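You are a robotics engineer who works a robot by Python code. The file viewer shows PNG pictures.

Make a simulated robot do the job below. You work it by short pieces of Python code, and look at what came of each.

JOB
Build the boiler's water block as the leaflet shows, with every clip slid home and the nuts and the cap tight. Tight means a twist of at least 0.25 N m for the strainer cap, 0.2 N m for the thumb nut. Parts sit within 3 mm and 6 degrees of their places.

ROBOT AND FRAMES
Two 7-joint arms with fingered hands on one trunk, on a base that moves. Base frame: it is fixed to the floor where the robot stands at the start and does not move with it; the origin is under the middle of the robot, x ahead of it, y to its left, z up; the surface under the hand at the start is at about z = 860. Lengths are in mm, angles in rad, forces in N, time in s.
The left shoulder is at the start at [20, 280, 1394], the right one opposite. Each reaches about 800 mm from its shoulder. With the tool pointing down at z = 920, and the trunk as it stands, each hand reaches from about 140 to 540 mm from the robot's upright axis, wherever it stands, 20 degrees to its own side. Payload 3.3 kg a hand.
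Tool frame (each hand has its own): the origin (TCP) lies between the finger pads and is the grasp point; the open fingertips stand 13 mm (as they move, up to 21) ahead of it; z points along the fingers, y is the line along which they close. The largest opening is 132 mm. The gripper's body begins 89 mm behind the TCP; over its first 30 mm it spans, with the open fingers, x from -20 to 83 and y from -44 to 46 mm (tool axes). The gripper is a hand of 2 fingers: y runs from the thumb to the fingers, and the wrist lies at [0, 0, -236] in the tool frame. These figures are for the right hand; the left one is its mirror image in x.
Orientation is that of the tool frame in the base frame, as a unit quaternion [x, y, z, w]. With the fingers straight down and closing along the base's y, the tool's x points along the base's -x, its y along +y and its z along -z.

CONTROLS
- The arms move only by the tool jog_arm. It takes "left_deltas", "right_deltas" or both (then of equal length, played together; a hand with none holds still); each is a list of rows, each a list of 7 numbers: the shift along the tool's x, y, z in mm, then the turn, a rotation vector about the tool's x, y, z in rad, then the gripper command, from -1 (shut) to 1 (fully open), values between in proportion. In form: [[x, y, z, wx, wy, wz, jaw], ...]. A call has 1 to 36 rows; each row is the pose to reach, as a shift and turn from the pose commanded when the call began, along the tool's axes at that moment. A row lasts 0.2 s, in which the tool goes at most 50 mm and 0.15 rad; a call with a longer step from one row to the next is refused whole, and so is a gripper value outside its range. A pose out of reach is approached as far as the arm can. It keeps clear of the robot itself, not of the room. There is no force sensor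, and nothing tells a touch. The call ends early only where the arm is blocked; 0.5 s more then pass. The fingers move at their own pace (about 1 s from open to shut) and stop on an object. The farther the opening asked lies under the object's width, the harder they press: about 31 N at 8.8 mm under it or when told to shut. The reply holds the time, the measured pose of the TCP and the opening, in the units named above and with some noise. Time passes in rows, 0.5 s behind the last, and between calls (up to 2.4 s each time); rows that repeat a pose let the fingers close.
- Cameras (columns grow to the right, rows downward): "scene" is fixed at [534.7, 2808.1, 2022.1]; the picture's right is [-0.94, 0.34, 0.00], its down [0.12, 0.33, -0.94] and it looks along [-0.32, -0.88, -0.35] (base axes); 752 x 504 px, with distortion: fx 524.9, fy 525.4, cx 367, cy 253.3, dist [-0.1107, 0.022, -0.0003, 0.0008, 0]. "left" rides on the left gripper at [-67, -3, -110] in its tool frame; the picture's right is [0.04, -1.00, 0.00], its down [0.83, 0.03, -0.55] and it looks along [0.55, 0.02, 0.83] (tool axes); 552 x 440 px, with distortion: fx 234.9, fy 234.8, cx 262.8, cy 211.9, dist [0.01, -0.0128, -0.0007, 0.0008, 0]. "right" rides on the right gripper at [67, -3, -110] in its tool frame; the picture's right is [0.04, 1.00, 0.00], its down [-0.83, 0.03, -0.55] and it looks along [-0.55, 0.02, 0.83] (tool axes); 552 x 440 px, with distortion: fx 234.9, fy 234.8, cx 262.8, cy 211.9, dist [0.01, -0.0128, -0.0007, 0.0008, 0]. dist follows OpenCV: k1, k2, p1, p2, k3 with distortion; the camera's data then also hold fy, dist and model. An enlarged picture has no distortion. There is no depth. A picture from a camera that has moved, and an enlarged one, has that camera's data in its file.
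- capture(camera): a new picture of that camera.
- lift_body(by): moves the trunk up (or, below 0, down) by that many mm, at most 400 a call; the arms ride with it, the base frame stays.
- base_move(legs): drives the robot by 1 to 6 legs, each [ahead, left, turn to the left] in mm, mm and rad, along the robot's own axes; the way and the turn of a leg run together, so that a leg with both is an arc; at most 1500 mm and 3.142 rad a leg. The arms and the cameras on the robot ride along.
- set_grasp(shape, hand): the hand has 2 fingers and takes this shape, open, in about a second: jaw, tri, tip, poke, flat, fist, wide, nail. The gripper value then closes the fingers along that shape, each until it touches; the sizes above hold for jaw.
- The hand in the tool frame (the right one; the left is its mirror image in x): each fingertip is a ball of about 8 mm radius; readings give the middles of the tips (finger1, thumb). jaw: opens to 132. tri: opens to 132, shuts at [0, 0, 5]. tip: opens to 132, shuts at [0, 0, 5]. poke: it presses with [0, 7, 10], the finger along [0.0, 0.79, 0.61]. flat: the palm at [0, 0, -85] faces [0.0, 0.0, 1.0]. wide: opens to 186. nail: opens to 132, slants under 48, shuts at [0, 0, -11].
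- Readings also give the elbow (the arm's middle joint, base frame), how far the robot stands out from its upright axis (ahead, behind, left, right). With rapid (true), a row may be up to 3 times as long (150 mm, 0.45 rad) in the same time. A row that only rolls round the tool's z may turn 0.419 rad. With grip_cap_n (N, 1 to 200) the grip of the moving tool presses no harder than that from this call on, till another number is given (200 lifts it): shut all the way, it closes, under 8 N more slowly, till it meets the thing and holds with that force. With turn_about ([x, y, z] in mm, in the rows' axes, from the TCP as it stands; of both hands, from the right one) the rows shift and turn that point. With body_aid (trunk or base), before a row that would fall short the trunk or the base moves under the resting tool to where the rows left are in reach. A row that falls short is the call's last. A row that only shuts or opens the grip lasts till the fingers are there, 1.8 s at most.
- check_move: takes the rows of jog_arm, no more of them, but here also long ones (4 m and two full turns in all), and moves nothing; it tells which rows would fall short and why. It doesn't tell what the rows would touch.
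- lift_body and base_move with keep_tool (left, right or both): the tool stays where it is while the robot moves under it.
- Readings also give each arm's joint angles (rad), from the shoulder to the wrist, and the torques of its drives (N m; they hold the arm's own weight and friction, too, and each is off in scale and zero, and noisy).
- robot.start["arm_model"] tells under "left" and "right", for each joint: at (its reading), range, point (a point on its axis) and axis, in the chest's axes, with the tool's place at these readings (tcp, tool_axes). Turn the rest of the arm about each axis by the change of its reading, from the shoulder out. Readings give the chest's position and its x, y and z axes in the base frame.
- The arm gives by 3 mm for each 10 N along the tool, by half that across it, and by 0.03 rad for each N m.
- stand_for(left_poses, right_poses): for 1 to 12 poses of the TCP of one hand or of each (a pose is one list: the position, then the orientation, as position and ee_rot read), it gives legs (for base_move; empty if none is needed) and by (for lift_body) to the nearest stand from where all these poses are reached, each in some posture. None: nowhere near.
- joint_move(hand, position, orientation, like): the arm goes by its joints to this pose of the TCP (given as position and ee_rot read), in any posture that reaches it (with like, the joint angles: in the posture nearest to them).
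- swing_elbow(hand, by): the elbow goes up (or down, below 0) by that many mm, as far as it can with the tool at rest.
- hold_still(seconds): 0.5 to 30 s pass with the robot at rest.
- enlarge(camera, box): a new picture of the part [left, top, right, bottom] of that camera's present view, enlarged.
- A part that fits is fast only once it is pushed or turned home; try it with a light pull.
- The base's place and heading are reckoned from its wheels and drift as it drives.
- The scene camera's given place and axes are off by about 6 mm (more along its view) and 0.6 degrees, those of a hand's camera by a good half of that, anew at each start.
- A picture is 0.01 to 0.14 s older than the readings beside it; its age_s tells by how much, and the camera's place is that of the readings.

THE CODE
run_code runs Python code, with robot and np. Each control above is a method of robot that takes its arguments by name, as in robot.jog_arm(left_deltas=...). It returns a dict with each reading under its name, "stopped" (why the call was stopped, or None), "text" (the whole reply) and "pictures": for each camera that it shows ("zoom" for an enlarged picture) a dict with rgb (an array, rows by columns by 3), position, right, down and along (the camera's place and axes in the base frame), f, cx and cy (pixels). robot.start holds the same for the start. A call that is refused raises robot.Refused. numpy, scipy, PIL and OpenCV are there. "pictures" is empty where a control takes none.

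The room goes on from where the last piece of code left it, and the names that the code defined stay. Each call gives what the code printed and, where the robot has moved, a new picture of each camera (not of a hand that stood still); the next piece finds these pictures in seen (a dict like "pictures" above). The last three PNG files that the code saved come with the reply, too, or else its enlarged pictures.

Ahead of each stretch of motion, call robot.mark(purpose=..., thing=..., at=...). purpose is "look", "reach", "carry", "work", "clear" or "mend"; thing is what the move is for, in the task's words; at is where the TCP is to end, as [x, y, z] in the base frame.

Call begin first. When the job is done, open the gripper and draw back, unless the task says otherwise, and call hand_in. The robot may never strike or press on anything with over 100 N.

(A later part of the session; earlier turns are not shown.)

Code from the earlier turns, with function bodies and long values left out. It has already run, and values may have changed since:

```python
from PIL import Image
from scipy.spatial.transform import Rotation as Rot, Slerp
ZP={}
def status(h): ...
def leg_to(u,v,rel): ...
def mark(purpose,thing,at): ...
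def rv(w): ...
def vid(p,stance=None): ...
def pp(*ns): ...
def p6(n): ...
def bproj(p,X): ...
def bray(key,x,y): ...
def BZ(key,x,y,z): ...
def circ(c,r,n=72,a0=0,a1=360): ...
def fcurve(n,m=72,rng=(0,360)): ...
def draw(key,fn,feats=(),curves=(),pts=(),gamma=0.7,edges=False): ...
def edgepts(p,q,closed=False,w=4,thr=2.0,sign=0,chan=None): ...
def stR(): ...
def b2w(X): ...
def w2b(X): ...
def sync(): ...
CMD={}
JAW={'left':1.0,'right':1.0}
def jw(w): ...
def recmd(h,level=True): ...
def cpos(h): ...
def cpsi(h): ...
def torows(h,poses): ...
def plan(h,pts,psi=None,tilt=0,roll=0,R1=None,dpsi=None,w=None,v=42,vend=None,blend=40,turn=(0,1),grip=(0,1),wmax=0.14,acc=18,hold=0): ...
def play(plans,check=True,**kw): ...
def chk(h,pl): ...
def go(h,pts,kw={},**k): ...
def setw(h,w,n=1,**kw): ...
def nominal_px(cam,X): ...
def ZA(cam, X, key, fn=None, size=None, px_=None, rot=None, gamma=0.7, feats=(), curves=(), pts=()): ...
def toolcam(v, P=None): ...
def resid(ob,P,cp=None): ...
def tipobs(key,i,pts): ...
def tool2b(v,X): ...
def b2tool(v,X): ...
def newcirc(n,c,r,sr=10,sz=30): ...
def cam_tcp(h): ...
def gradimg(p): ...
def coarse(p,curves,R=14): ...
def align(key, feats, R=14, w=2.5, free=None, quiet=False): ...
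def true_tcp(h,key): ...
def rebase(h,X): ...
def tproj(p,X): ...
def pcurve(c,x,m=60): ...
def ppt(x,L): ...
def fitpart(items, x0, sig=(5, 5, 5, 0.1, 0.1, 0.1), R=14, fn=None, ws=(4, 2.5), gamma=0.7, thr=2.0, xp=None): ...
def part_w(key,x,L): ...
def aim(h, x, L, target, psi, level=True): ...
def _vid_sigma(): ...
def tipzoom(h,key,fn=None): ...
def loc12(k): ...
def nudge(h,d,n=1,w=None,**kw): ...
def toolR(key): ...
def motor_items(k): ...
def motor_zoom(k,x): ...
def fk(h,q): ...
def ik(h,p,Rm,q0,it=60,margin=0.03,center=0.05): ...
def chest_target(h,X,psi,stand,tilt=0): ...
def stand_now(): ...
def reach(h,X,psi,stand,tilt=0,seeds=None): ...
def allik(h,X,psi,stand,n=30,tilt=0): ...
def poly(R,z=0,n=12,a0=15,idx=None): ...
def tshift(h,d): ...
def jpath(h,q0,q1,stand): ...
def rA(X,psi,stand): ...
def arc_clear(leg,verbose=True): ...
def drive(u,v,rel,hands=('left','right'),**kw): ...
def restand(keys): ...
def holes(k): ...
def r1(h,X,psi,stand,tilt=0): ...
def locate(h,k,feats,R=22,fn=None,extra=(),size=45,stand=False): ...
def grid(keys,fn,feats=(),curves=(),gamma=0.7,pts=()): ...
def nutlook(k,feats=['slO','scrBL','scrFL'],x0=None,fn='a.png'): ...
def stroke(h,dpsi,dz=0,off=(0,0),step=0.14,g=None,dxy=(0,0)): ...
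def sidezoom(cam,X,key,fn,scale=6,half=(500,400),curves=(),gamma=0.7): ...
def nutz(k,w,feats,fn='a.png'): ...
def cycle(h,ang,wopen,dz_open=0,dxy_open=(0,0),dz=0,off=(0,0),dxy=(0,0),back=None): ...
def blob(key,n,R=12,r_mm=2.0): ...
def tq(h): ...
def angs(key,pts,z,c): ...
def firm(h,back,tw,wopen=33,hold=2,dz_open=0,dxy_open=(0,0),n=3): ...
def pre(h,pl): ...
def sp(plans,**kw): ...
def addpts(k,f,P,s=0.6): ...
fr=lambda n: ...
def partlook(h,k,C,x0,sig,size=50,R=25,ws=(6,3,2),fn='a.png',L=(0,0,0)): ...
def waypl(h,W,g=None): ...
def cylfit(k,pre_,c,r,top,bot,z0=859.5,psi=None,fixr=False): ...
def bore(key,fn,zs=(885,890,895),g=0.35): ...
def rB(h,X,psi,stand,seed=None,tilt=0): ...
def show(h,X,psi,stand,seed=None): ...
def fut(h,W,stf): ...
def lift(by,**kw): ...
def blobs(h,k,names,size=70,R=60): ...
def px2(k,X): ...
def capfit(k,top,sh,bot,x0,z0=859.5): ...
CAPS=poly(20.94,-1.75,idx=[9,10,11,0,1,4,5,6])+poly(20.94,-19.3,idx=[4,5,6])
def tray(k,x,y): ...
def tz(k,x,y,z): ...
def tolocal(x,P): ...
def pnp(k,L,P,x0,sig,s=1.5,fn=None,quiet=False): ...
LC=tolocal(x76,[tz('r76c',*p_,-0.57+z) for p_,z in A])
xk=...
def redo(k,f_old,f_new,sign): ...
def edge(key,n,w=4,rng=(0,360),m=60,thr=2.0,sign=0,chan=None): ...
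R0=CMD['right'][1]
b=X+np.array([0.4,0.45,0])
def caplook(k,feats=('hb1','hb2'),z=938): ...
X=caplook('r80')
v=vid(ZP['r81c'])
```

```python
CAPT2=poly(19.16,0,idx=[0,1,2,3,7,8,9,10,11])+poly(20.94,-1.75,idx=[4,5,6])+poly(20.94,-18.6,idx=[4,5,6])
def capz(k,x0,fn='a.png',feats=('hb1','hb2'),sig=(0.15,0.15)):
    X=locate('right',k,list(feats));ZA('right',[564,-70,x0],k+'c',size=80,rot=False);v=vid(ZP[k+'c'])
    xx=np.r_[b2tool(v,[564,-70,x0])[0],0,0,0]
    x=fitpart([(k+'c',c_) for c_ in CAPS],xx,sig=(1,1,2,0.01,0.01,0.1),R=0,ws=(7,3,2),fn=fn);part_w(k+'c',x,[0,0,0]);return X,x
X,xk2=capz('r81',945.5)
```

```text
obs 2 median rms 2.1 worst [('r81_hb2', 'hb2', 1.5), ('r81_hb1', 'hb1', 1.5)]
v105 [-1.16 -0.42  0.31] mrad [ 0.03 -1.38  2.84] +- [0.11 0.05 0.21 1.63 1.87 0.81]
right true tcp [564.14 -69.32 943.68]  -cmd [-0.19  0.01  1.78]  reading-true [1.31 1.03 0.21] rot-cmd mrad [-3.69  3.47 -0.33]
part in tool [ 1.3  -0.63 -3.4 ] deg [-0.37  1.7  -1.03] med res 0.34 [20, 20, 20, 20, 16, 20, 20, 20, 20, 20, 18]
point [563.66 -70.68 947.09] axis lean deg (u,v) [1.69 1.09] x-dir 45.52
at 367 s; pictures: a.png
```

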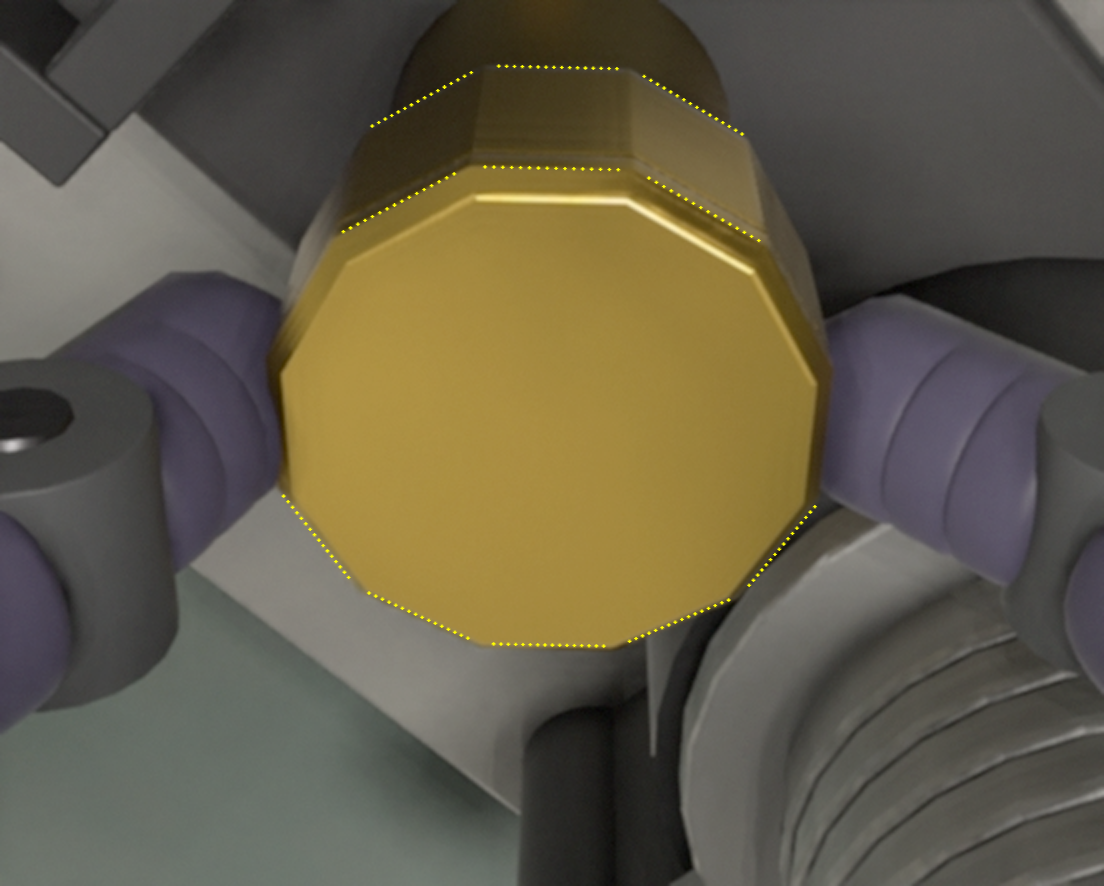

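```python
for i in range(2):
    r=sp({'right':cycle('right',90,50,dz=-0.4,dxy_open=(-0.3,-0.6) if i==0 else (0,0),dz_open=1.0 if i==0 else 0)},grip_cap_n=18)
    print('stroke',i,'tau7',tq('right'))
    X,xk2=capz('r%d'%(82+i),945.5)
    if abs(tq('right'))>0.15: break
```

```text
right uvz [565.31 -69.26 941.99] psi 224.46 lean(mrad) [-3.46 -2.01] w 35.8 tips [[-0.1, 24.5, 4.8], [-0.4, -26.4, 3.5]]
   q [1.513, -0.164, -1.88, 1.517, -1.271, -0.047, 0.899] tau [10.73, -1.39, 3.98, 0.59, 0.05, 0.73, 0.03] elbow [ 559. -261. 1313.] chest z 1336.5 t 373.7
   meas-cmd [ 1.28  0.67 -0.51] rot mrad [-2.01  3.46 -0.76] rows 23
stroke 0 tau7 0.03
obs 2 median rms 2.4 worst [('r82_hb1', 'hb1', 1.6), ('r82_hb2', 'hb2', 1.4)]
v106 [-0.64 -1.19 -1.66] mrad [-0.82 -0.73  8.13] +- [0.12 0.05 0.21 1.64 1.88 0.85]
right true tcp [564.67 -69.84 942.58]  -cmd [0.65 0.09 0.08]  reading-true [ 0.63  0.58 -0.59] rot-cmd mrad [-3.02  1.83  5.47]
part in tool [ 1.21  0.07 -3.89] deg [-0.28  1.81 -1.3 ] med res 0.35 [20, 20, 20, 20, 15, 20, 20, 20, 20, 20, 16]
point [563.78 -70.64 946.47] axis lean deg (u,v) [1.6  1.21] x-dir 46.12
right uvz [565.09 -69.22 941.59] psi 224.71 lean(mrad) [ 1.29 -6.19] w 35.0 tips [[-0.1, 24.5, 4.8], [0.5, -25.3, 4.8]]
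   q [1.492, -0.161, -1.859, 1.513, -1.295, -0.07, 0.888] tau [10.83, -2.12, 4.39, 0.98, -0.08, 1.3, 0.02] elbow [ 558. -262. 1311.] chest z 1337.5 t 379.9
   meas-cmd [ 1.06  0.71 -0.51] rot mrad [-6.19 -1.29  3.61] rows 23
stroke 1 tau7 0.02
obs 2 median rms 2.24 worst [('r83_hb2', 'hb2', 1.8), ('r83_hb1', 'hb1', 1.4)]
v107 [-0.18 -0.72  0.14] mrad [-0.48 -1.48  5.01] +- [0.11 0.05 0.21 1.64 1.87 0.82]
right true tcp [564.43 -69.84 942.25]  -cmd [0.4  0.1  0.16]  reading-true [ 0.66  0.62 -0.67] rot-cmd mrad [-4.12 -2.16  5.19]
part in tool [ 1.21 -0.02 -3.78] deg [-0.46  1.89 -2.33] med res 0.3 [20, 20, 20, 20, 14, 20, 20, 20, 20, 20, 16]
point [563.57 -70.69 946.03] axis lean deg (u,v) [1.54 1.21] x-dir 47.13
at 380 s; pictures: scene, a.png
```

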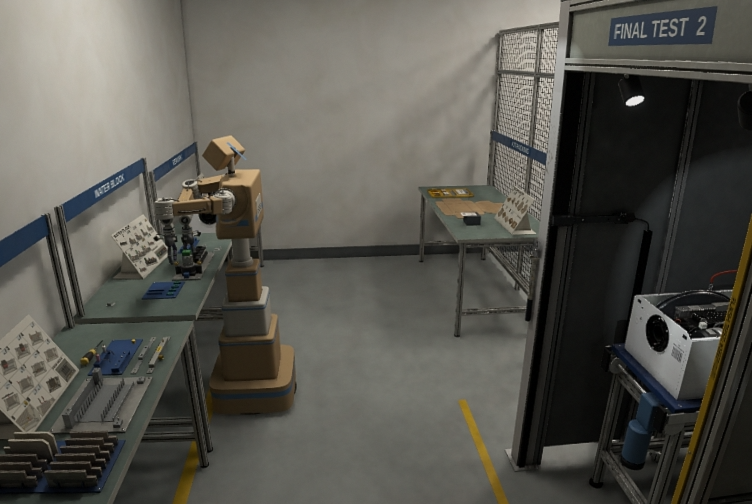

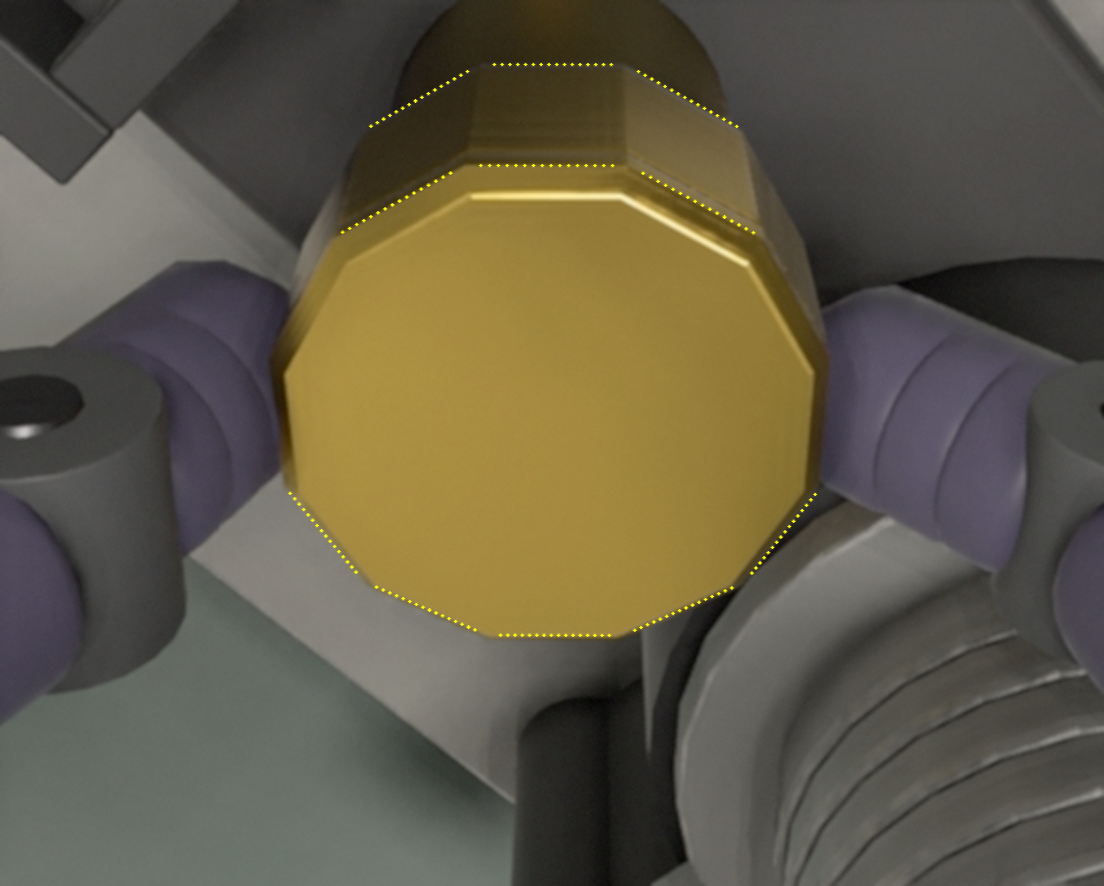

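```python
KR=84
for i in range(6):
    r=sp({'right':cycle('right',90,50,dz=-0.5)},grip_cap_n=18)
    print('stroke',i,'tau7',tq('right'))
    X,xk2=capz('r%d'%KR,945.0-0.5*i);KR+=1
    if abs(tq('right'))>0.12 or abs(xk2[5])>0.09: break
```

```text
right uvz [565.75 -68.62 942.19] psi 224.46 lean(mrad) [0.73 2.73] w 35.1 tips [[-0.1, 24.5, 4.8], [0.5, -25.3, 4.8]]
   q [1.487, -0.159, -1.869, 1.51, -1.281, -0.073, 0.885] tau [10.98, -1.32, 4.58, 1.65, -0.11, 1.27, 0.04] elbow [ 559. -264. 1308.] chest z 1341.2 t 386.6
   meas-cmd [1.72 1.32 0.59] rot mrad [ 2.73 -0.73 -0.76] rows 23
stroke 0 tau7 0.04
obs 2 median rms 1.98 worst [('r84_hb2', 'hb2', 1.6), ('r84_hb1', 'hb1', 1.3)]
v108 [-2.    0.73 -0.07] mrad [ 0.02 -1.2   3.11] +- [0.11 0.05 0.21 1.63 1.86 0.81]
right true tcp [564.17 -69.77 941.85]  -cmd [0.14 0.16 0.26]  reading-true [1.58 1.15 0.34] rot-cmd mrad [-0.23 -2.56  0.22]
part in tool [ 1.2  -0.2  -3.95] deg [-0.3   1.92 -2.51] med res 0.29 [20, 19, 20, 20, 18, 20, 20, 20, 20, 20, 15]
point [563.44 -70.77 945.8 ] axis lean deg (u,v) [1.43 1.13] x-dir 47.02
right uvz [564.73 -69.43 939.99] psi 224.60 lean(mrad) [-3.46 -2.01] w 35.6 tips [[-0.1, 24.5, 4.8], [-0.6, -26.1, 3.6]]
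   q [1.508, -0.159, -1.868, 1.52, -1.283, -0.052, 0.894] tau [11.5, -1.62, 4.81, 0.46, -0.24, 0.77, -0.05] elbow [ 558. -262. 1311.] chest z 1334.2 t 392.8
   meas-cmd [ 0.7   0.51 -1.11] rot mrad [-2.01  3.46  1.68] rows 23
stroke 1 tau7 -0.05
obs 2 median rms 2.32 worst [('r85_hb1', 'hb1', 1.6), ('r85_hb2', 'hb2', 1.5)]
v109 [ 0.92 -0.82  0.4 ] mrad [-3.39 -0.15 12.36] +- [0.12 0.05 0.21 1.66 1.88 0.86]
right true tcp [564.67 -69.97 940.99]  -cmd [ 0.64 -0.03 -0.11]  reading-true [ 0.06  0.55 -1.  ] rot-cmd mrad [-5.91  2.91 11.67]
part in tool [ 1.06  0.09 -3.92] deg [-0.22  1.67 -3.25] med res 0.3 [20, 20, 20, 20, 20, 20, 20, 20, 20, 20, 16]
point [563.87 -70.64 944.92] axis lean deg (u,v) [1.5  1.35] x-dir 48.42
right uvz [564.29 -69.34 939.89] psi 224.60 lean(mrad) [-4.18 -4.75] w 34.6 tips [[-0.1, 24.5, 4.8], [0.2, -25.2, 5.4]]
   q [1.492, -0.162, -1.868, 1.506, -1.286, -0.063, 0.885] tau [10.96, -0.67, 4.61, 0.81, -0.17, 0.79, -0.04] elbow [ 559. -258. 1309.] chest z 1338.3 t 399.0
   meas-cmd [ 0.27  0.6  -0.71] rot mrad [-4.74  4.19  1.68] rows 23
stroke 2 tau7 -0.04
obs 2 median rms 2.43 worst [('r86_hb1', 'hb1', 1.7), ('r86_hb2', 'hb2', 1.4)]
v110 [-0.51 -0.21 -0.09] mrad [-3.63  0.49 12.5 ] +- [0.12 0.05 0.21 1.64 1.89 0.87]
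right true tcp [564.12 -69.95 941.06]  -cmd [ 0.1  -0.01  0.46]  reading-true [ 0.17  0.61 -1.17] rot-cmd mrad [-7.66  2.88 12.3 ]
part in tool [ 0.72 -0.31 -3.51] deg [-0.29  1.49 -3.9 ] med res 0.3 [20, 20, 20, 20, 20, 20, 20, 20, 20, 20, 17]
point [563.84 -70.65 944.57] axis lean deg (u,v) [1.41 1.28] x-dir 49.11
right uvz [565.18 -69.92 938.69] psi 224.71 lean(mrad) [ 1.01 -1.73] w 36.4 tips [[0.1, 26.9, 5.6], [-0.3, -25.1, 4.1]]
   q [1.484, -0.162, -1.868, 1.506, -1.286, -0.077, 0.881] tau [10.26, -1.1, 4.34, 1.71, -0.02, 1.06, -0.02] elbow [ 560. -262. 1308.] chest z 1339.6 t 405.6
   meas-cmd [ 1.16  0.02 -1.41] rot mrad [-1.73 -1.01  3.61] rows 23
stroke 3 tau7 -0.02
obs 2 median rms 2.34 worst [('r87_hb2', 'hb2', 1.6), ('r87_hb1', 'hb1', 1.6)]
v111 [-0.61 -0.48 -0.74] mrad [-3.26  0.34 12.34] +- [0.12 0.05 0.2  1.64 1.88 0.89]
right true tcp [564.71 -70.04 939.81]  -cmd [ 0.68 -0.1  -0.29]  reading-true [ 0.47  0.12 -1.12] rot-cmd mrad [-7.42 -1.8  13.4 ]
part in tool [ 1.05  0.12 -4.22] deg [-0.5   1.84 -3.76] med res 0.3 [17, 20, 20, 20, 20, 20, 20, 20, 20, 20, 14]
point [563.88 -70.67 944.04] axis lean deg (u,v) [1.53 1.37] x-dir 49.03
right uvz [564.91 -69.69 939.29] psi 224.71 lean(mrad) [-1.73 -1.01] w 35.6 tips [[0.1, 26.9, 5.6], [-0.6, -25.9, 5.0]]
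   q [1.484, -0.159, -1.866, 1.506, -1.286, -0.075, 0.881] tau [10.78, -1.73, 4.62, 1.26, -0.21, 1.13, 0.01] elbow [ 557. -263. 1305.] chest z 1339.6 t 412.2
   meas-cmd [ 0.88  0.25 -0.31] rot mrad [-1.    1.73  3.61] rows 23
stroke 4 tau7 0.01
obs 2 median rms 2.43 worst [('r88_hb1', 'hb1', 1.8), ('r88_hb2', 'hb2', 1.4)]
v112 [-0.1  -0.36 -0.14] mrad [-2.47 -0.22 10.34] +- [0.12 0.05 0.2  1.64 1.88 0.87]
right true tcp [564.5  -70.45 939.99]  -cmd [ 0.48 -0.51  0.39]  reading-true [ 0.4   0.76 -0.7 ] rot-cmd mrad [-4.99 -0.17  9.92]
part in tool [ 0.6   0.34 -3.28] deg [-0.24  1.89 -3.9 ] med res 0.3 [19, 20, 20, 20, 20, 20, 20, 20, 20, 20, 16]
point [563.84 -70.62 943.27] axis lean deg (u,v) [1.47 1.45] x-dir 48.97
right uvz [563.96 -69.64 938.79] psi 224.57 lean(mrad) [-4.91 -7.47] w 34.9 tips [[-0.1, 25.4, 4.7], [-0.3, -25.6, 5.6]]
   q [1.497, -0.166, -1.866, 1.501, -1.29, -0.054, 0.885] tau [10.28, -2.42, 4.93, 0.53, 0.84, 0.62, -0.02] elbow [ 557. -260. 1304.] chest z 1334.7 t 418.4
   meas-cmd [-0.07  0.3  -0.31] rot mrad [-7.47  4.91  1.18] rows 23
stroke 5 tau7 -0.02
obs 2 median rms 2.53 worst [('r89_hb1', 'hb1', 1.8), ('r89_hb2', 'hb2', 1.6)]
v113 [-1.1  -0.9  -0.32] mrad [-3.11  0.13 11.61] +- [0.11 0.05 0.21 1.65 1.88 0.88]
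right true tcp [564.61 -69.89 939.07]  -cmd [ 0.59  0.05 -0.03]  reading-true [-0.65  0.25 -0.28] rot-cmd mrad [-9.96  5.21 10.21]
part in tool [ 1.06 -0.04 -3.85] deg [-0.18  1.39 -4.45] med res 0.28 [18, 20, 20, 20, 20, 20, 20, 20, 20, 20, 15]
point [563.91 -70.63 942.93] axis lean deg (u,v) [1.39 1.42] x-dir 49.53
at 418 s; pictures: scene, right, a.png
```

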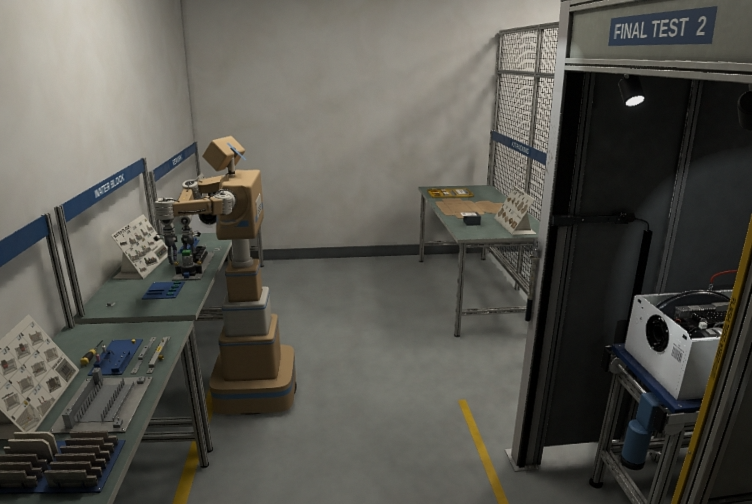

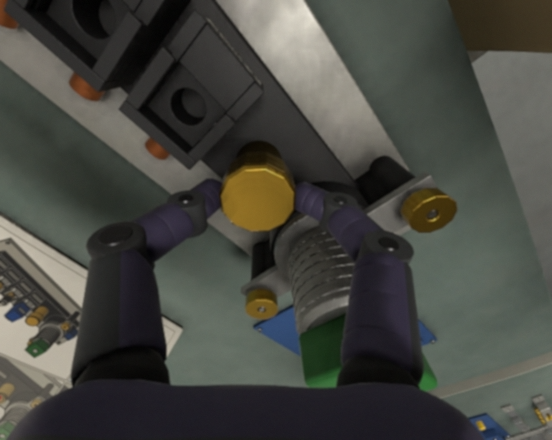

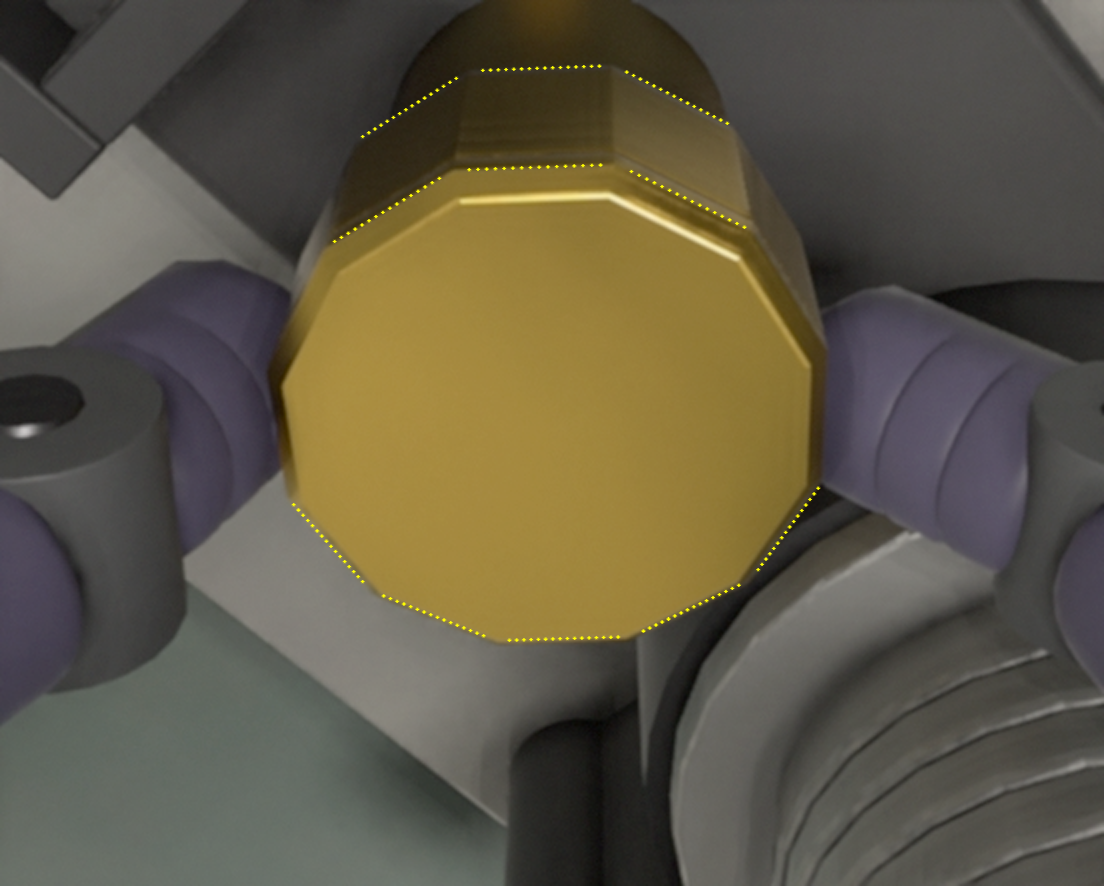

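```python
zc=942.5
for i in range(5):
    r=sp({'right':cycle('right',90,50,dz=-0.5,back=93.5 if i==0 else 90,dz_open=0.3)},grip_cap_n=18)
    print('stroke',i,'tau7',tq('right'))
    X,xk2=capz('r%d'%KR,zc-0.5*i);KR+=1
    if abs(tq('right'))>0.12 or abs(xk2[5])>0.09: break
```

```text
right uvz [563.85 -69.98 939.19] psi 228.01 lean(mrad) [-1.7  -1.06] w 36.1 tips [[-0.1, 25.4, 4.7], [-0.1, -26.1, 4.0]]
   q [1.517, -0.159, -1.874, 1.527, -1.274, -0.047, 0.843] tau [11.16, -0.86, 4.64, 0.6, 0.01, 0.77, -0.06] elbow [ 556. -262. 1309.] chest z 1331.8 t 425.0
   meas-cmd [-0.18 -0.05  0.29] rot mrad [-1.06  1.7   0.23] rows 23
stroke 0 tau7 -0.06
obs 2 median rms 2.51 worst [('r90_hb1', 'hb1', 1.7), ('r90_hb2', 'hb2', 1.6)]
v114 [-0.69  0.35 -0.24] mrad [-3.63  0.38 14.56] +- [0.11 0.05 0.2  1.75 1.89 0.84]
right true tcp [564.41 -70.21 939.47]  -cmd [ 0.38 -0.27  0.57]  reading-true [-0.56  0.23 -0.28] rot-cmd mrad [-5.62  1.25 12.72]
part in tool [ 0.81  0.12 -3.05] deg [-0.42  1.68 -1.54] med res 0.34 [20, 20, 20, 20, 20, 20, 20, 20, 20, 20, 16]
point [563.78 -70.73 942.52] axis lean deg (u,v) [1.51 1.27] x-dir 50.27
right uvz [564.01 -69.83 938.69] psi 228.01 lean(mrad) [-0.23 -7.2 ] w 35.8 tips [[0.1, 24.8, 4.2], [0.4, -24.3, 5.0]]
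   q [1.545, -0.171, -1.902, 1.532, -1.248, -0.021, 0.859] tau [10.33, -1.69, 4.23, 0.74, 0.16, 0.79, 0.02] elbow [ 558. -257. 1311.] chest z 1330.1 t 431.6
   meas-cmd [-0.01  0.1  -0.01] rot mrad [-7.2   0.23  0.23] rows 23
stroke 1 tau7 0.02
obs 2 median rms 2.41 worst [('r91_hb2', 'hb2', 1.6), ('r91_hb1', 'hb1', 1.5)]
v115 [-1.11 -1.52 -0.86] mrad [-2.93 -0.2  12.91] +- [0.11 0.05 0.2  1.74 1.89 0.82]
right true tcp [564.5  -70.08 939.21]  -cmd [ 0.48 -0.15  0.51]  reading-true [-0.49  0.25 -0.52] rot-cmd mrad [-8.27  0.06 12.09]
part in tool [ 1.03  0.2  -2.86] deg [-0.46  1.55 -1.58] med res 0.29 [17, 20, 20, 20, 20, 20, 20, 20, 20, 20, 17]
point [563.67 -70.71 942.07] axis lean deg (u,v) [1.38 1.3 ] x-dir 50.28
right uvz [564.18 -69.68 938.39] psi 227.90 lean(mrad) [-1.29 -5.51] w 36.3 tips [[0.0, 26.0, 3.7], [-0.1, -24.3, 4.3]]
   q [1.532, -0.168, -1.899, 1.529, -1.251, -0.031, 0.852] tau [10.52, -1.46, 4.01, 0.62, -0.07, 0.79, 0.01] elbow [ 561. -259. 1312.] chest z 1331.3 t 438.0
   meas-cmd [ 0.15  0.25 -0.11] rot mrad [-5.51  1.29 -1.69] rows 23
stroke 2 tau7 0.01
obs 2 median rms 2.4 worst [('r92_hb2', 'hb2', 1.7), ('r92_hb1', 'hb1', 1.6)]
v116 [-1.29 -1.51 -0.82] mrad [-2.54 -0.54 11.4 ] +- [0.11 0.05 0.2  1.74 1.88 0.81]
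right true tcp [564.49 -69.98 938.96]  -cmd [ 0.47 -0.04  0.46]  reading-true [-0.32  0.29 -0.57] rot-cmd mrad [-5.2   0.22  8.76]
part in tool [ 1.13  0.13 -2.69] deg [-0.37  1.72 -2.69] med res 0.28 [19, 20, 20, 20, 20, 20, 20, 20, 20, 20, 16]
point [563.66 -70.72 941.65] axis lean deg (u,v) [1.43 1.32] x-dir 51.20
right uvz [565.56 -70.54 938.59] psi 228.74 lean(mrad) [-3.38 -2.13] w 35.2 tips [[-0.2, 25.7, 5.2], [0.2, -26.0, 4.7]]
   q [1.527, -0.164, -1.894, 1.527, -1.253, -0.035, 0.833] tau [10.32, -0.3, 4.17, 0.2, 0.3, 0.64, 0.48] elbow [ 560. -262. 1309.] chest z 1331.3 t 444.3
   meas-cmd [ 1.54 -0.6   0.29] rot mrad [-2.11  3.38 12.87] rows 23
stroke 3 tau7 0.48
obs 2 median rms 1.92 worst [('r93_hb2', 'hb2', 1.7), ('r93_hb1', 'hb1', 1.2)]
v117 [-1.76  0.03  0.42] mrad [-1.42 -0.91  5.23] +- [0.1  0.05 0.2  1.73 1.88 0.77]
right true tcp [563.92 -69.96 938.64]  -cmd [-0.1  -0.02  0.34]  reading-true [ 1.64 -0.58 -0.05] rot-cmd mrad [-3.61  2.16 17.41]
part in tool [ 0.96 -0.18 -2.91] deg [-0.01  1.56 -8.75] med res 0.38 [16, 20, 20, 19, 18, 20, 20, 20, 20, 20, 11]
point [563.44 -70.79 941.54] axis lean deg (u,v) [1.09 1.39] x-dir 57.75
at 444 s; pictures: scene, right, a.png
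```

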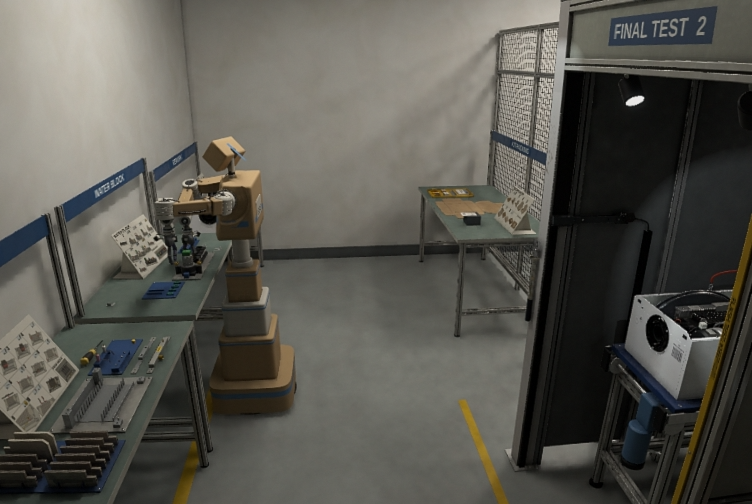

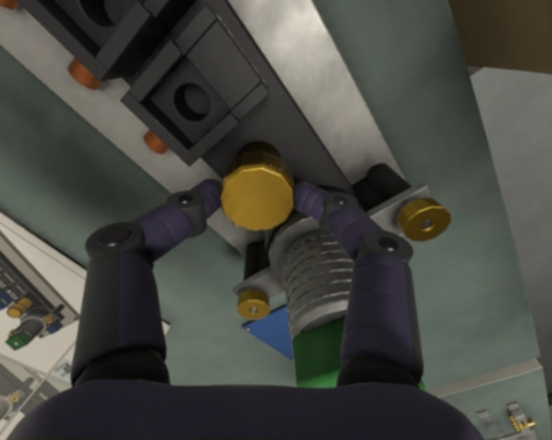

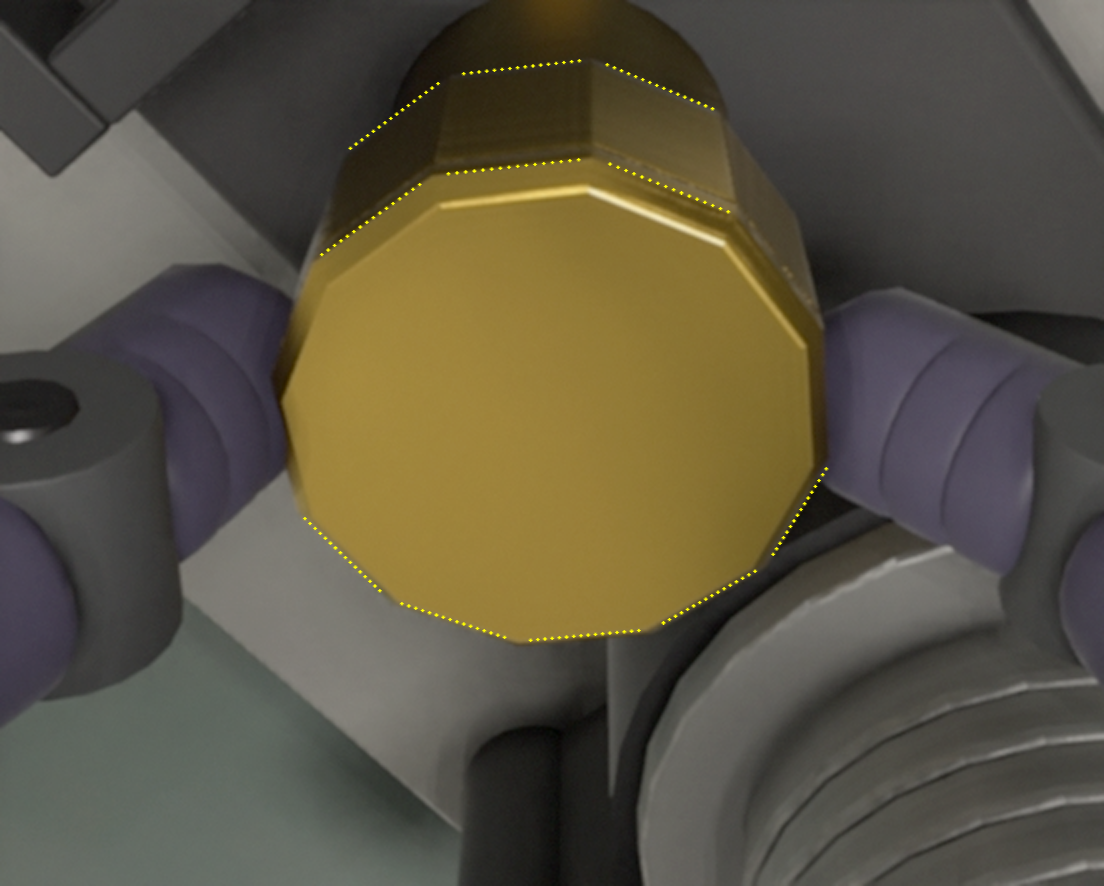

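```python
for st in [(262,-255,0,1330),(262,-275,0,1330),(272,-230,-5,1330),(272,-265,0,1300)]:
    print(st)
    for nm,P,ps in [('o1',[599,140,878],0),('o4',[599,290,878],0),('o4 hov',[599,290,915],0),('mid',[665,60,955],-30),('mid2',[665,-60,960],-60),('p1',[564,-126,936],-90),('p4',[564,-288,936],-90),('p4h',[564,-288,960],-90)]:
        print('   ',nm,show('left',P,ps,st))
status('left')
```

```text
(262, -255, 0, 1330)
    o1 (333,400,-452) e0 m0.46 q=[1.4, 0.9, -2.0, 1.7, -1.0, -0.1, -2.4]
    o4 (333,550,-452) e0 m0.10 q=[1.5, 1.1, -2.2, 1.3, -0.9, 0.2, -2.9]
    o4 hov (333,550,-415) e0 m0.09 q=[1.6, 1.1, -2.2, 1.3, -1.0, 0.1, -2.9]
    mid (399,320,-375) e0 m0.31 q=[1.7, 0.6, -2.2, 1.6, -1.1, 0.1, -2.7]
    mid2 (399,200,-370) e0 m0.14 q=[1.8, 0.3, -2.3, 1.6, -0.9, 0.2, -2.9]
    p1 (298,134,-394) e0 m0.03 q=[1.7, 0.1, -2.2, 1.9, -0.9, -0.0, -3.0]
    p4 (298,-28,-394) e0 m0.03 q=[1.6, -0.4, -2.1, 1.4, -1.1, 0.1, -3.0]
    p4h (298,-28,-370) e0 m0.03 q=[1.7, -0.4, -2.1, 1.4, -1.0, 0.2, -2.9]
(262, -275, 0, 1330)
    o1 (333,420,-452) e0 m0.47 q=[1.4, 1.0, -2.1, 1.6, -1.0, -0.1, -2.5]
    o4 (333,570,-452) e0 m0.05 q=[1.5, 1.1, -2.2, 1.2, -0.9, 0.2, -3.0]
    o4 hov (333,570,-415) e0 m0.03 q=[1.6, 1.1, -2.2, 1.3, -1.0, 0.2, -3.0]
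    mid (399,340,-375) e0 m0.25 q=[1.7, 0.7, -2.2, 1.6, -1.0, 0.1, -2.7]
    mid2 (399,220,-370) e0 m0.10 q=[1.8, 0.3, -2.3, 1.6, -0.9, 0.2, -2.9]
    p1 (298,154,-394) e0 m0.03 q=[1.8, 0.1, -2.3, 2.0, -0.8, -0.0, -3.0]
    p4 (298,-8,-394) e0 m0.06 q=[1.7, -0.3, -2.2, 1.5, -1.0, 0.2, -2.9]
    p4h (298,-8,-370) e0 m0.08 q=[1.8, -0.3, -2.1, 1.5, -1.0, 0.2, -2.8]
(272, -230, -5, 1330)
    o1 (290,402,-452) e0 m0.44 q=[1.4, 1.1, -2.0, 1.9, -1.0, -0.2, -2.3]
    o4 (276,552,-452) e0 m0.16 q=[1.4, 1.3, -2.1, 1.5, -0.9, 0.0, -2.8]
    o4 hov (276,552,-415) e0 m0.16 q=[1.5, 1.4, -2.0, 1.6, -1.1, -0.0, -2.8]
    mid (362,328,-375) e0 m0.36 q=[1.7, 0.8, -2.1, 1.8, -1.1, 0.0, -2.6]
    mid2 (373,209,-370) e0 m0.26 q=[1.8, 0.4, -2.2, 1.7, -1.0, 0.1, -2.7]
    p1 (278,134,-394) e0 m0.18 q=[1.7, 0.1, -2.2, 2.0, -1.0, -0.1, -2.8]
    p4 (292,-27,-394) e0 m0.03 q=[1.6, -0.4, -2.1, 1.4, -1.1, 0.1, -2.8]
    p4h (292,-27,-370) e0 m0.03 q=[1.7, -0.4, -2.1, 1.4, -1.0, 0.2, -2.8]
(272, -265, 0, 1300)
    o1 (323,410,-422) e0 m0.38 q=[1.5, 1.0, -2.0, 1.8, -1.1, -0.1, -2.4]
    o4 (323,560,-422) e0 m0.06 q=[1.6, 1.2, -2.2, 1.3, -1.0, 0.1, -2.9]
    o4 hov (323,560,-385) e0 m0.05 q=[1.7, 1.2, -2.2, 1.4, -1.1, 0.1, -3.0]
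    mid (389,330,-345) e0 m0.33 q=[1.8, 0.7, -2.2, 1.7, -1.1, 0.1, -2.7]
    mid2 (389,210,-340) e0 m0.17 q=[1.9, 0.3, -2.2, 1.7, -1.0, 0.2, -2.8]
    p1 (288,144,-364) e0 m0.07 q=[1.8, 0.2, -2.1, 2.0, -1.0, -0.0, -2.9]
    p4 (288,-18,-364) e0 m0.05 q=[1.8, -0.4, -2.1, 1.5, -1.0, 0.2, -2.8]
    p4h (288,-18,-340) e0 m0.06 q=[1.9, -0.3, -2.1, 1.6, -1.0, 0.3, -2.8]
left uvz [ 586.08  193.54 1024.54] psi 359.19 lean(mrad) [-7.67 -3.02] w 41.8 tips [[0.1, 29.0, 5.3], [0.1, -28.3, 5.0]]
   q [1.7, 0.668, -1.733, 2.112, -1.447, 0.045, -1.709] tau [11.16, -0.02, 4.83, 0.56, 0.0, 0.0, -0.05] elbow [ 524.  383. 1360.] chest z 1331.3 t 444.3
at 444 s; pictures: none, as the robot has not moved
```

```python
rebase('right',X)
mark('clear','strainer cap',[680,-421,1010])
p0,R0=CMD['right']
pre_=[(p0,R0,jw(50)),(p0,R0,jw(54))];JAW['right']=jw(54)
plR=pre_+plan('right',[X+[0,-2,35],[590,-160,1005],[680,-421,1010]],psi=270,w=54,v=32,blend=30,turn=(0.15,0.9))
plL=plan('left',[[587,280,1005],[589,349,960]],dpsi=180-(cpsi('left')-360),w=40,v=30,wmax=0.145)
print(len(plR),len(plL))
r=sp({'right':plR,'left':plL},grip_cap_n=8)
print(cpsi('left'))
```

```text
17 33
left hand would fall short: row 28, 29, 30, 31, 32, 33 (row 28: joint 5, 7 at its end (1 is at the shoulder); short by 2.0 mm and 0.14 rad; another posture of the arm reaches the last pose; with body_aid the robot looks for a place from which the rows are in reach)
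left fingertips at the last pose, as now bent (base frame): [[672.0, 213.0, 955.0], [655.0, 157.0, 955.0]]
Traceback (most recent call last):
  File "code164", line 8, in <module>
    r=sp({'right':plR,'left':plL},grip_cap_n=8)
  File "code102", line 11, in sp
    if not ok: raise Exception('not in reach')
               ^^^^^^^^^^^^^^^^^^^^^^^^^^^^^^^
Exception: not in reach
at 444 s; pictures: scene
```

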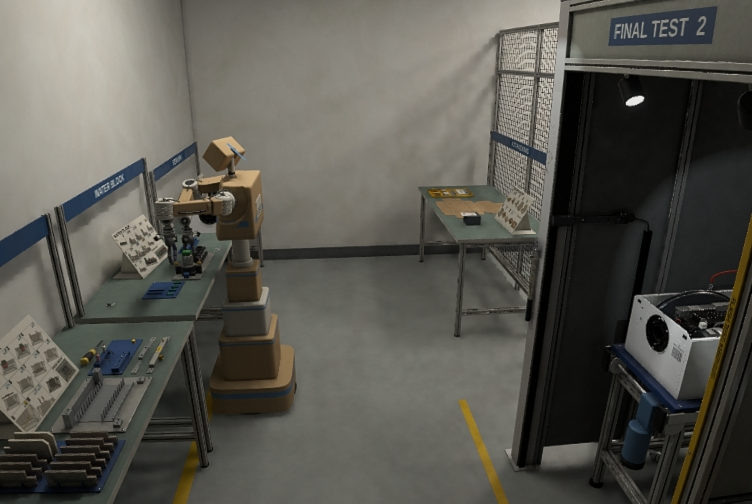

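```python
def psis(h,pl):
    keep=CMD[h];o=[]
    for p in pl: CMD[h]=p[:2];o.append(round(cpsi(h)))
    CMD[h]=keep;return o
print(psis('left',plL),cpsi('left'))
def turnplan(h,pts,dpsi,w=None,n=None,v=40,**k):
    pl=plan(h,pts,w=w,v=v,**k);R0=CMD[h][1];m=len(pl);n=n or max(m,int(np.ceil(abs(np.radians(dpsi))/0.146))+1)
    P=np.array([CMD[h][0]]+[p[0] for p in pl]);G=np.array([JAW[h]]+[p[2] for p in pl]);t=np.linspace(0,m,n+1)[1:]
    wt=np.r_[0.5,np.ones(n-2),0.5];f=np.cumsum(wt)/wt.sum()
    return [(np.array([np.interp(s,np.arange(m+1),P[:,j]) for j in range(3)]),Rot.from_rotvec([0,0,np.radians(dpsi)*a])*R0,float(np.interp(s,np.arange(m+1),G))) for s,a in zip(t,f)]
plL=turnplan('left',[[587,280,1005],[589,349,960]],(180-cpsi('left'))%360,w=40,v=30)
print(len(plL),psis('left',plL),pre('left',plL))
```

```text
[2, 12, 24, 35, 47, 58, 70, 81, 93, 104, 116, 127, 139, 150, 162, 173, 185, 196, 208, 219, 231, 242, 254, 265, 277, 288, 300, 311, 323, 334, 346, 355, 359] 358.82983738793644
23 [3, 11, 19, 28, 36, 44, 52, 61, 69, 77, 85, 94, 102, 110, 118, 126, 135, 143, 151, 159, 168, 176, 180] (True, array([587.92, 349.16, 955.2 ]))
at 444 s; pictures: scene
```

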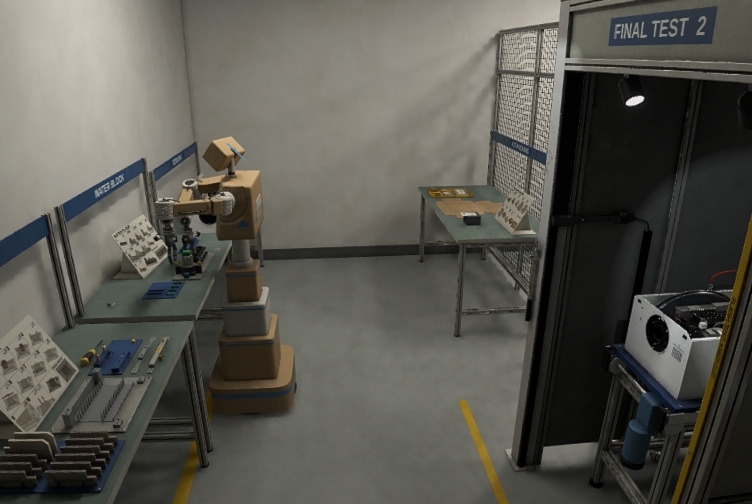

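```python
r=sp({'right':plR,'left':plL},grip_cap_n=8)
print(cpsi('left'),cpsi('right'))
leg=leg_to(268,-262,0);print(leg);A=arc_clear(leg)
```

```text
right uvz [ 682.81 -418.56 1010.89] psi 270.06 lean(mrad) [-1.6   1.21] w 54.5 tips [[-0.1, 34.6, 5.8], [0.6, -35.5, 5.5]]
   q [1.887, 0.698, -2.204, 1.531, -1.15, 0.255, -0.77] tau [12.92, -1.67, 3.61, -1.78, -0.1, 0.04, 0.02] elbow [ 503. -506. 1389.] chest z 1331.6 t 449.8
   meas-cmd [2.81 2.44 0.89] rot mrad [1.21 1.59 1.01] rows 23
left uvz [587.93 348.74 958.5 ] psi 180.23 lean(mrad) [-9.62 -3.37] w 40.0 tips [[0.2, 28.7, 4.8], [0.1, -28.3, 5.0]]
   q [1.658, 1.082, -1.977, 1.901, -1.244, -0.063, 0.813] tau [9.76, -1.17, 4.95, 0.53, -0.11, 0.03, -0.04] elbow [ 443.  471. 1334.] chest z 1331.6 t 449.8
   meas-cmd [-1.07 -0.26 -1.5 ] rot mrad [-3.35  9.63  4.03] rows 23
180.00000000000003 270.0
[11.674817710817921, -207.9345467665359, 0.011200571324558095]
min leg clearance 199.0 column to edge 55.0 end [ 268. -262.    0.]
at 450 s; pictures: scene, right, left
```

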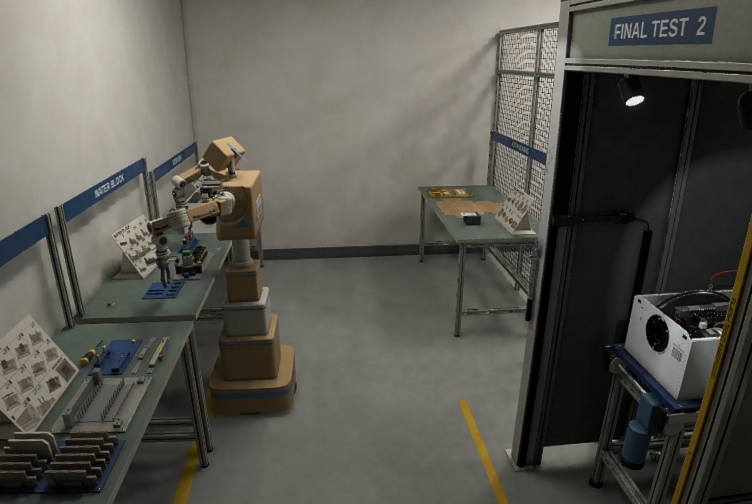

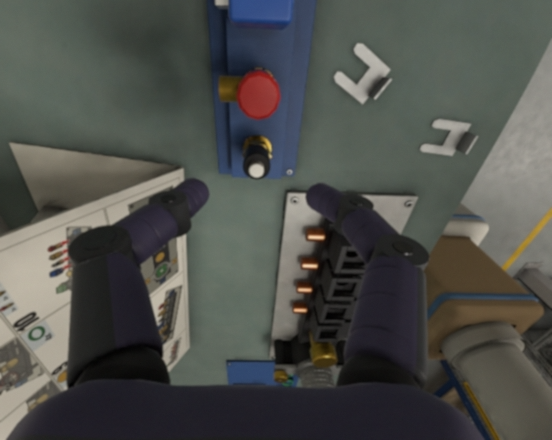

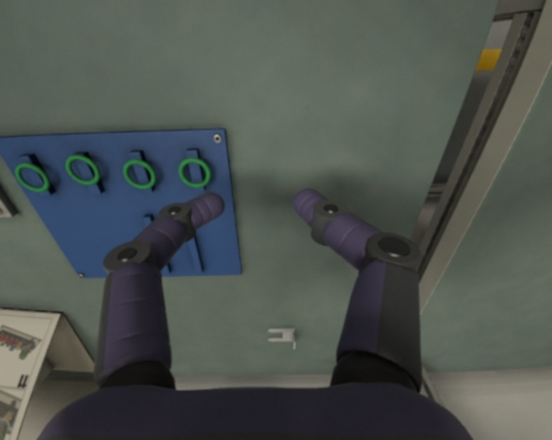

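```python
X=locate('right','r94',['scrFR','scrBR','rackscr']);rebase('right',X)
def zbox(cam,box,fn,key=None,rotk=0,sc=2):
    r=robot.enlarge(camera=cam,box=box);p=r['pictures']['zoom'];a=np.rot90(np.asarray(p['rgb']),rotk)
    Image.fromarray(np.ascontiguousarray(a)).resize((a.shape[1]*sc,a.shape[0]*sc),Image.LANCZOS).save(fn)
zbox('right',[0,222,100,302],'a.png',rotk=-1)
zbox('right',[0,295,100,375],'b.png',rotk=-1)
ZA('right',[685,-435,915],'r94f','c.png',size=110,rot=False)
```

```text
obs 3 median rms 0.42 worst [('r94_scrFR', 'scrFR', 0.5), ('r94_rackscr', 'rackscr', 0.3), ('r94_scrBR', 'scrBR', 0.1)]
v118 [-0.32 -0.16  0.29] mrad [-0.33 -0.33  2.5 ] +- [0.3  0.34 0.47 1.85 1.65 1.23]
right true tcp [ 682.33 -419.19 1010.83]  -cmd [2.33 1.81 0.83]  reading-true [0.48 0.63 0.06] rot-cmd mrad [-1.01  3.21 -0.29]
at 450 s; pictures: a.png, b.png, c.png
```

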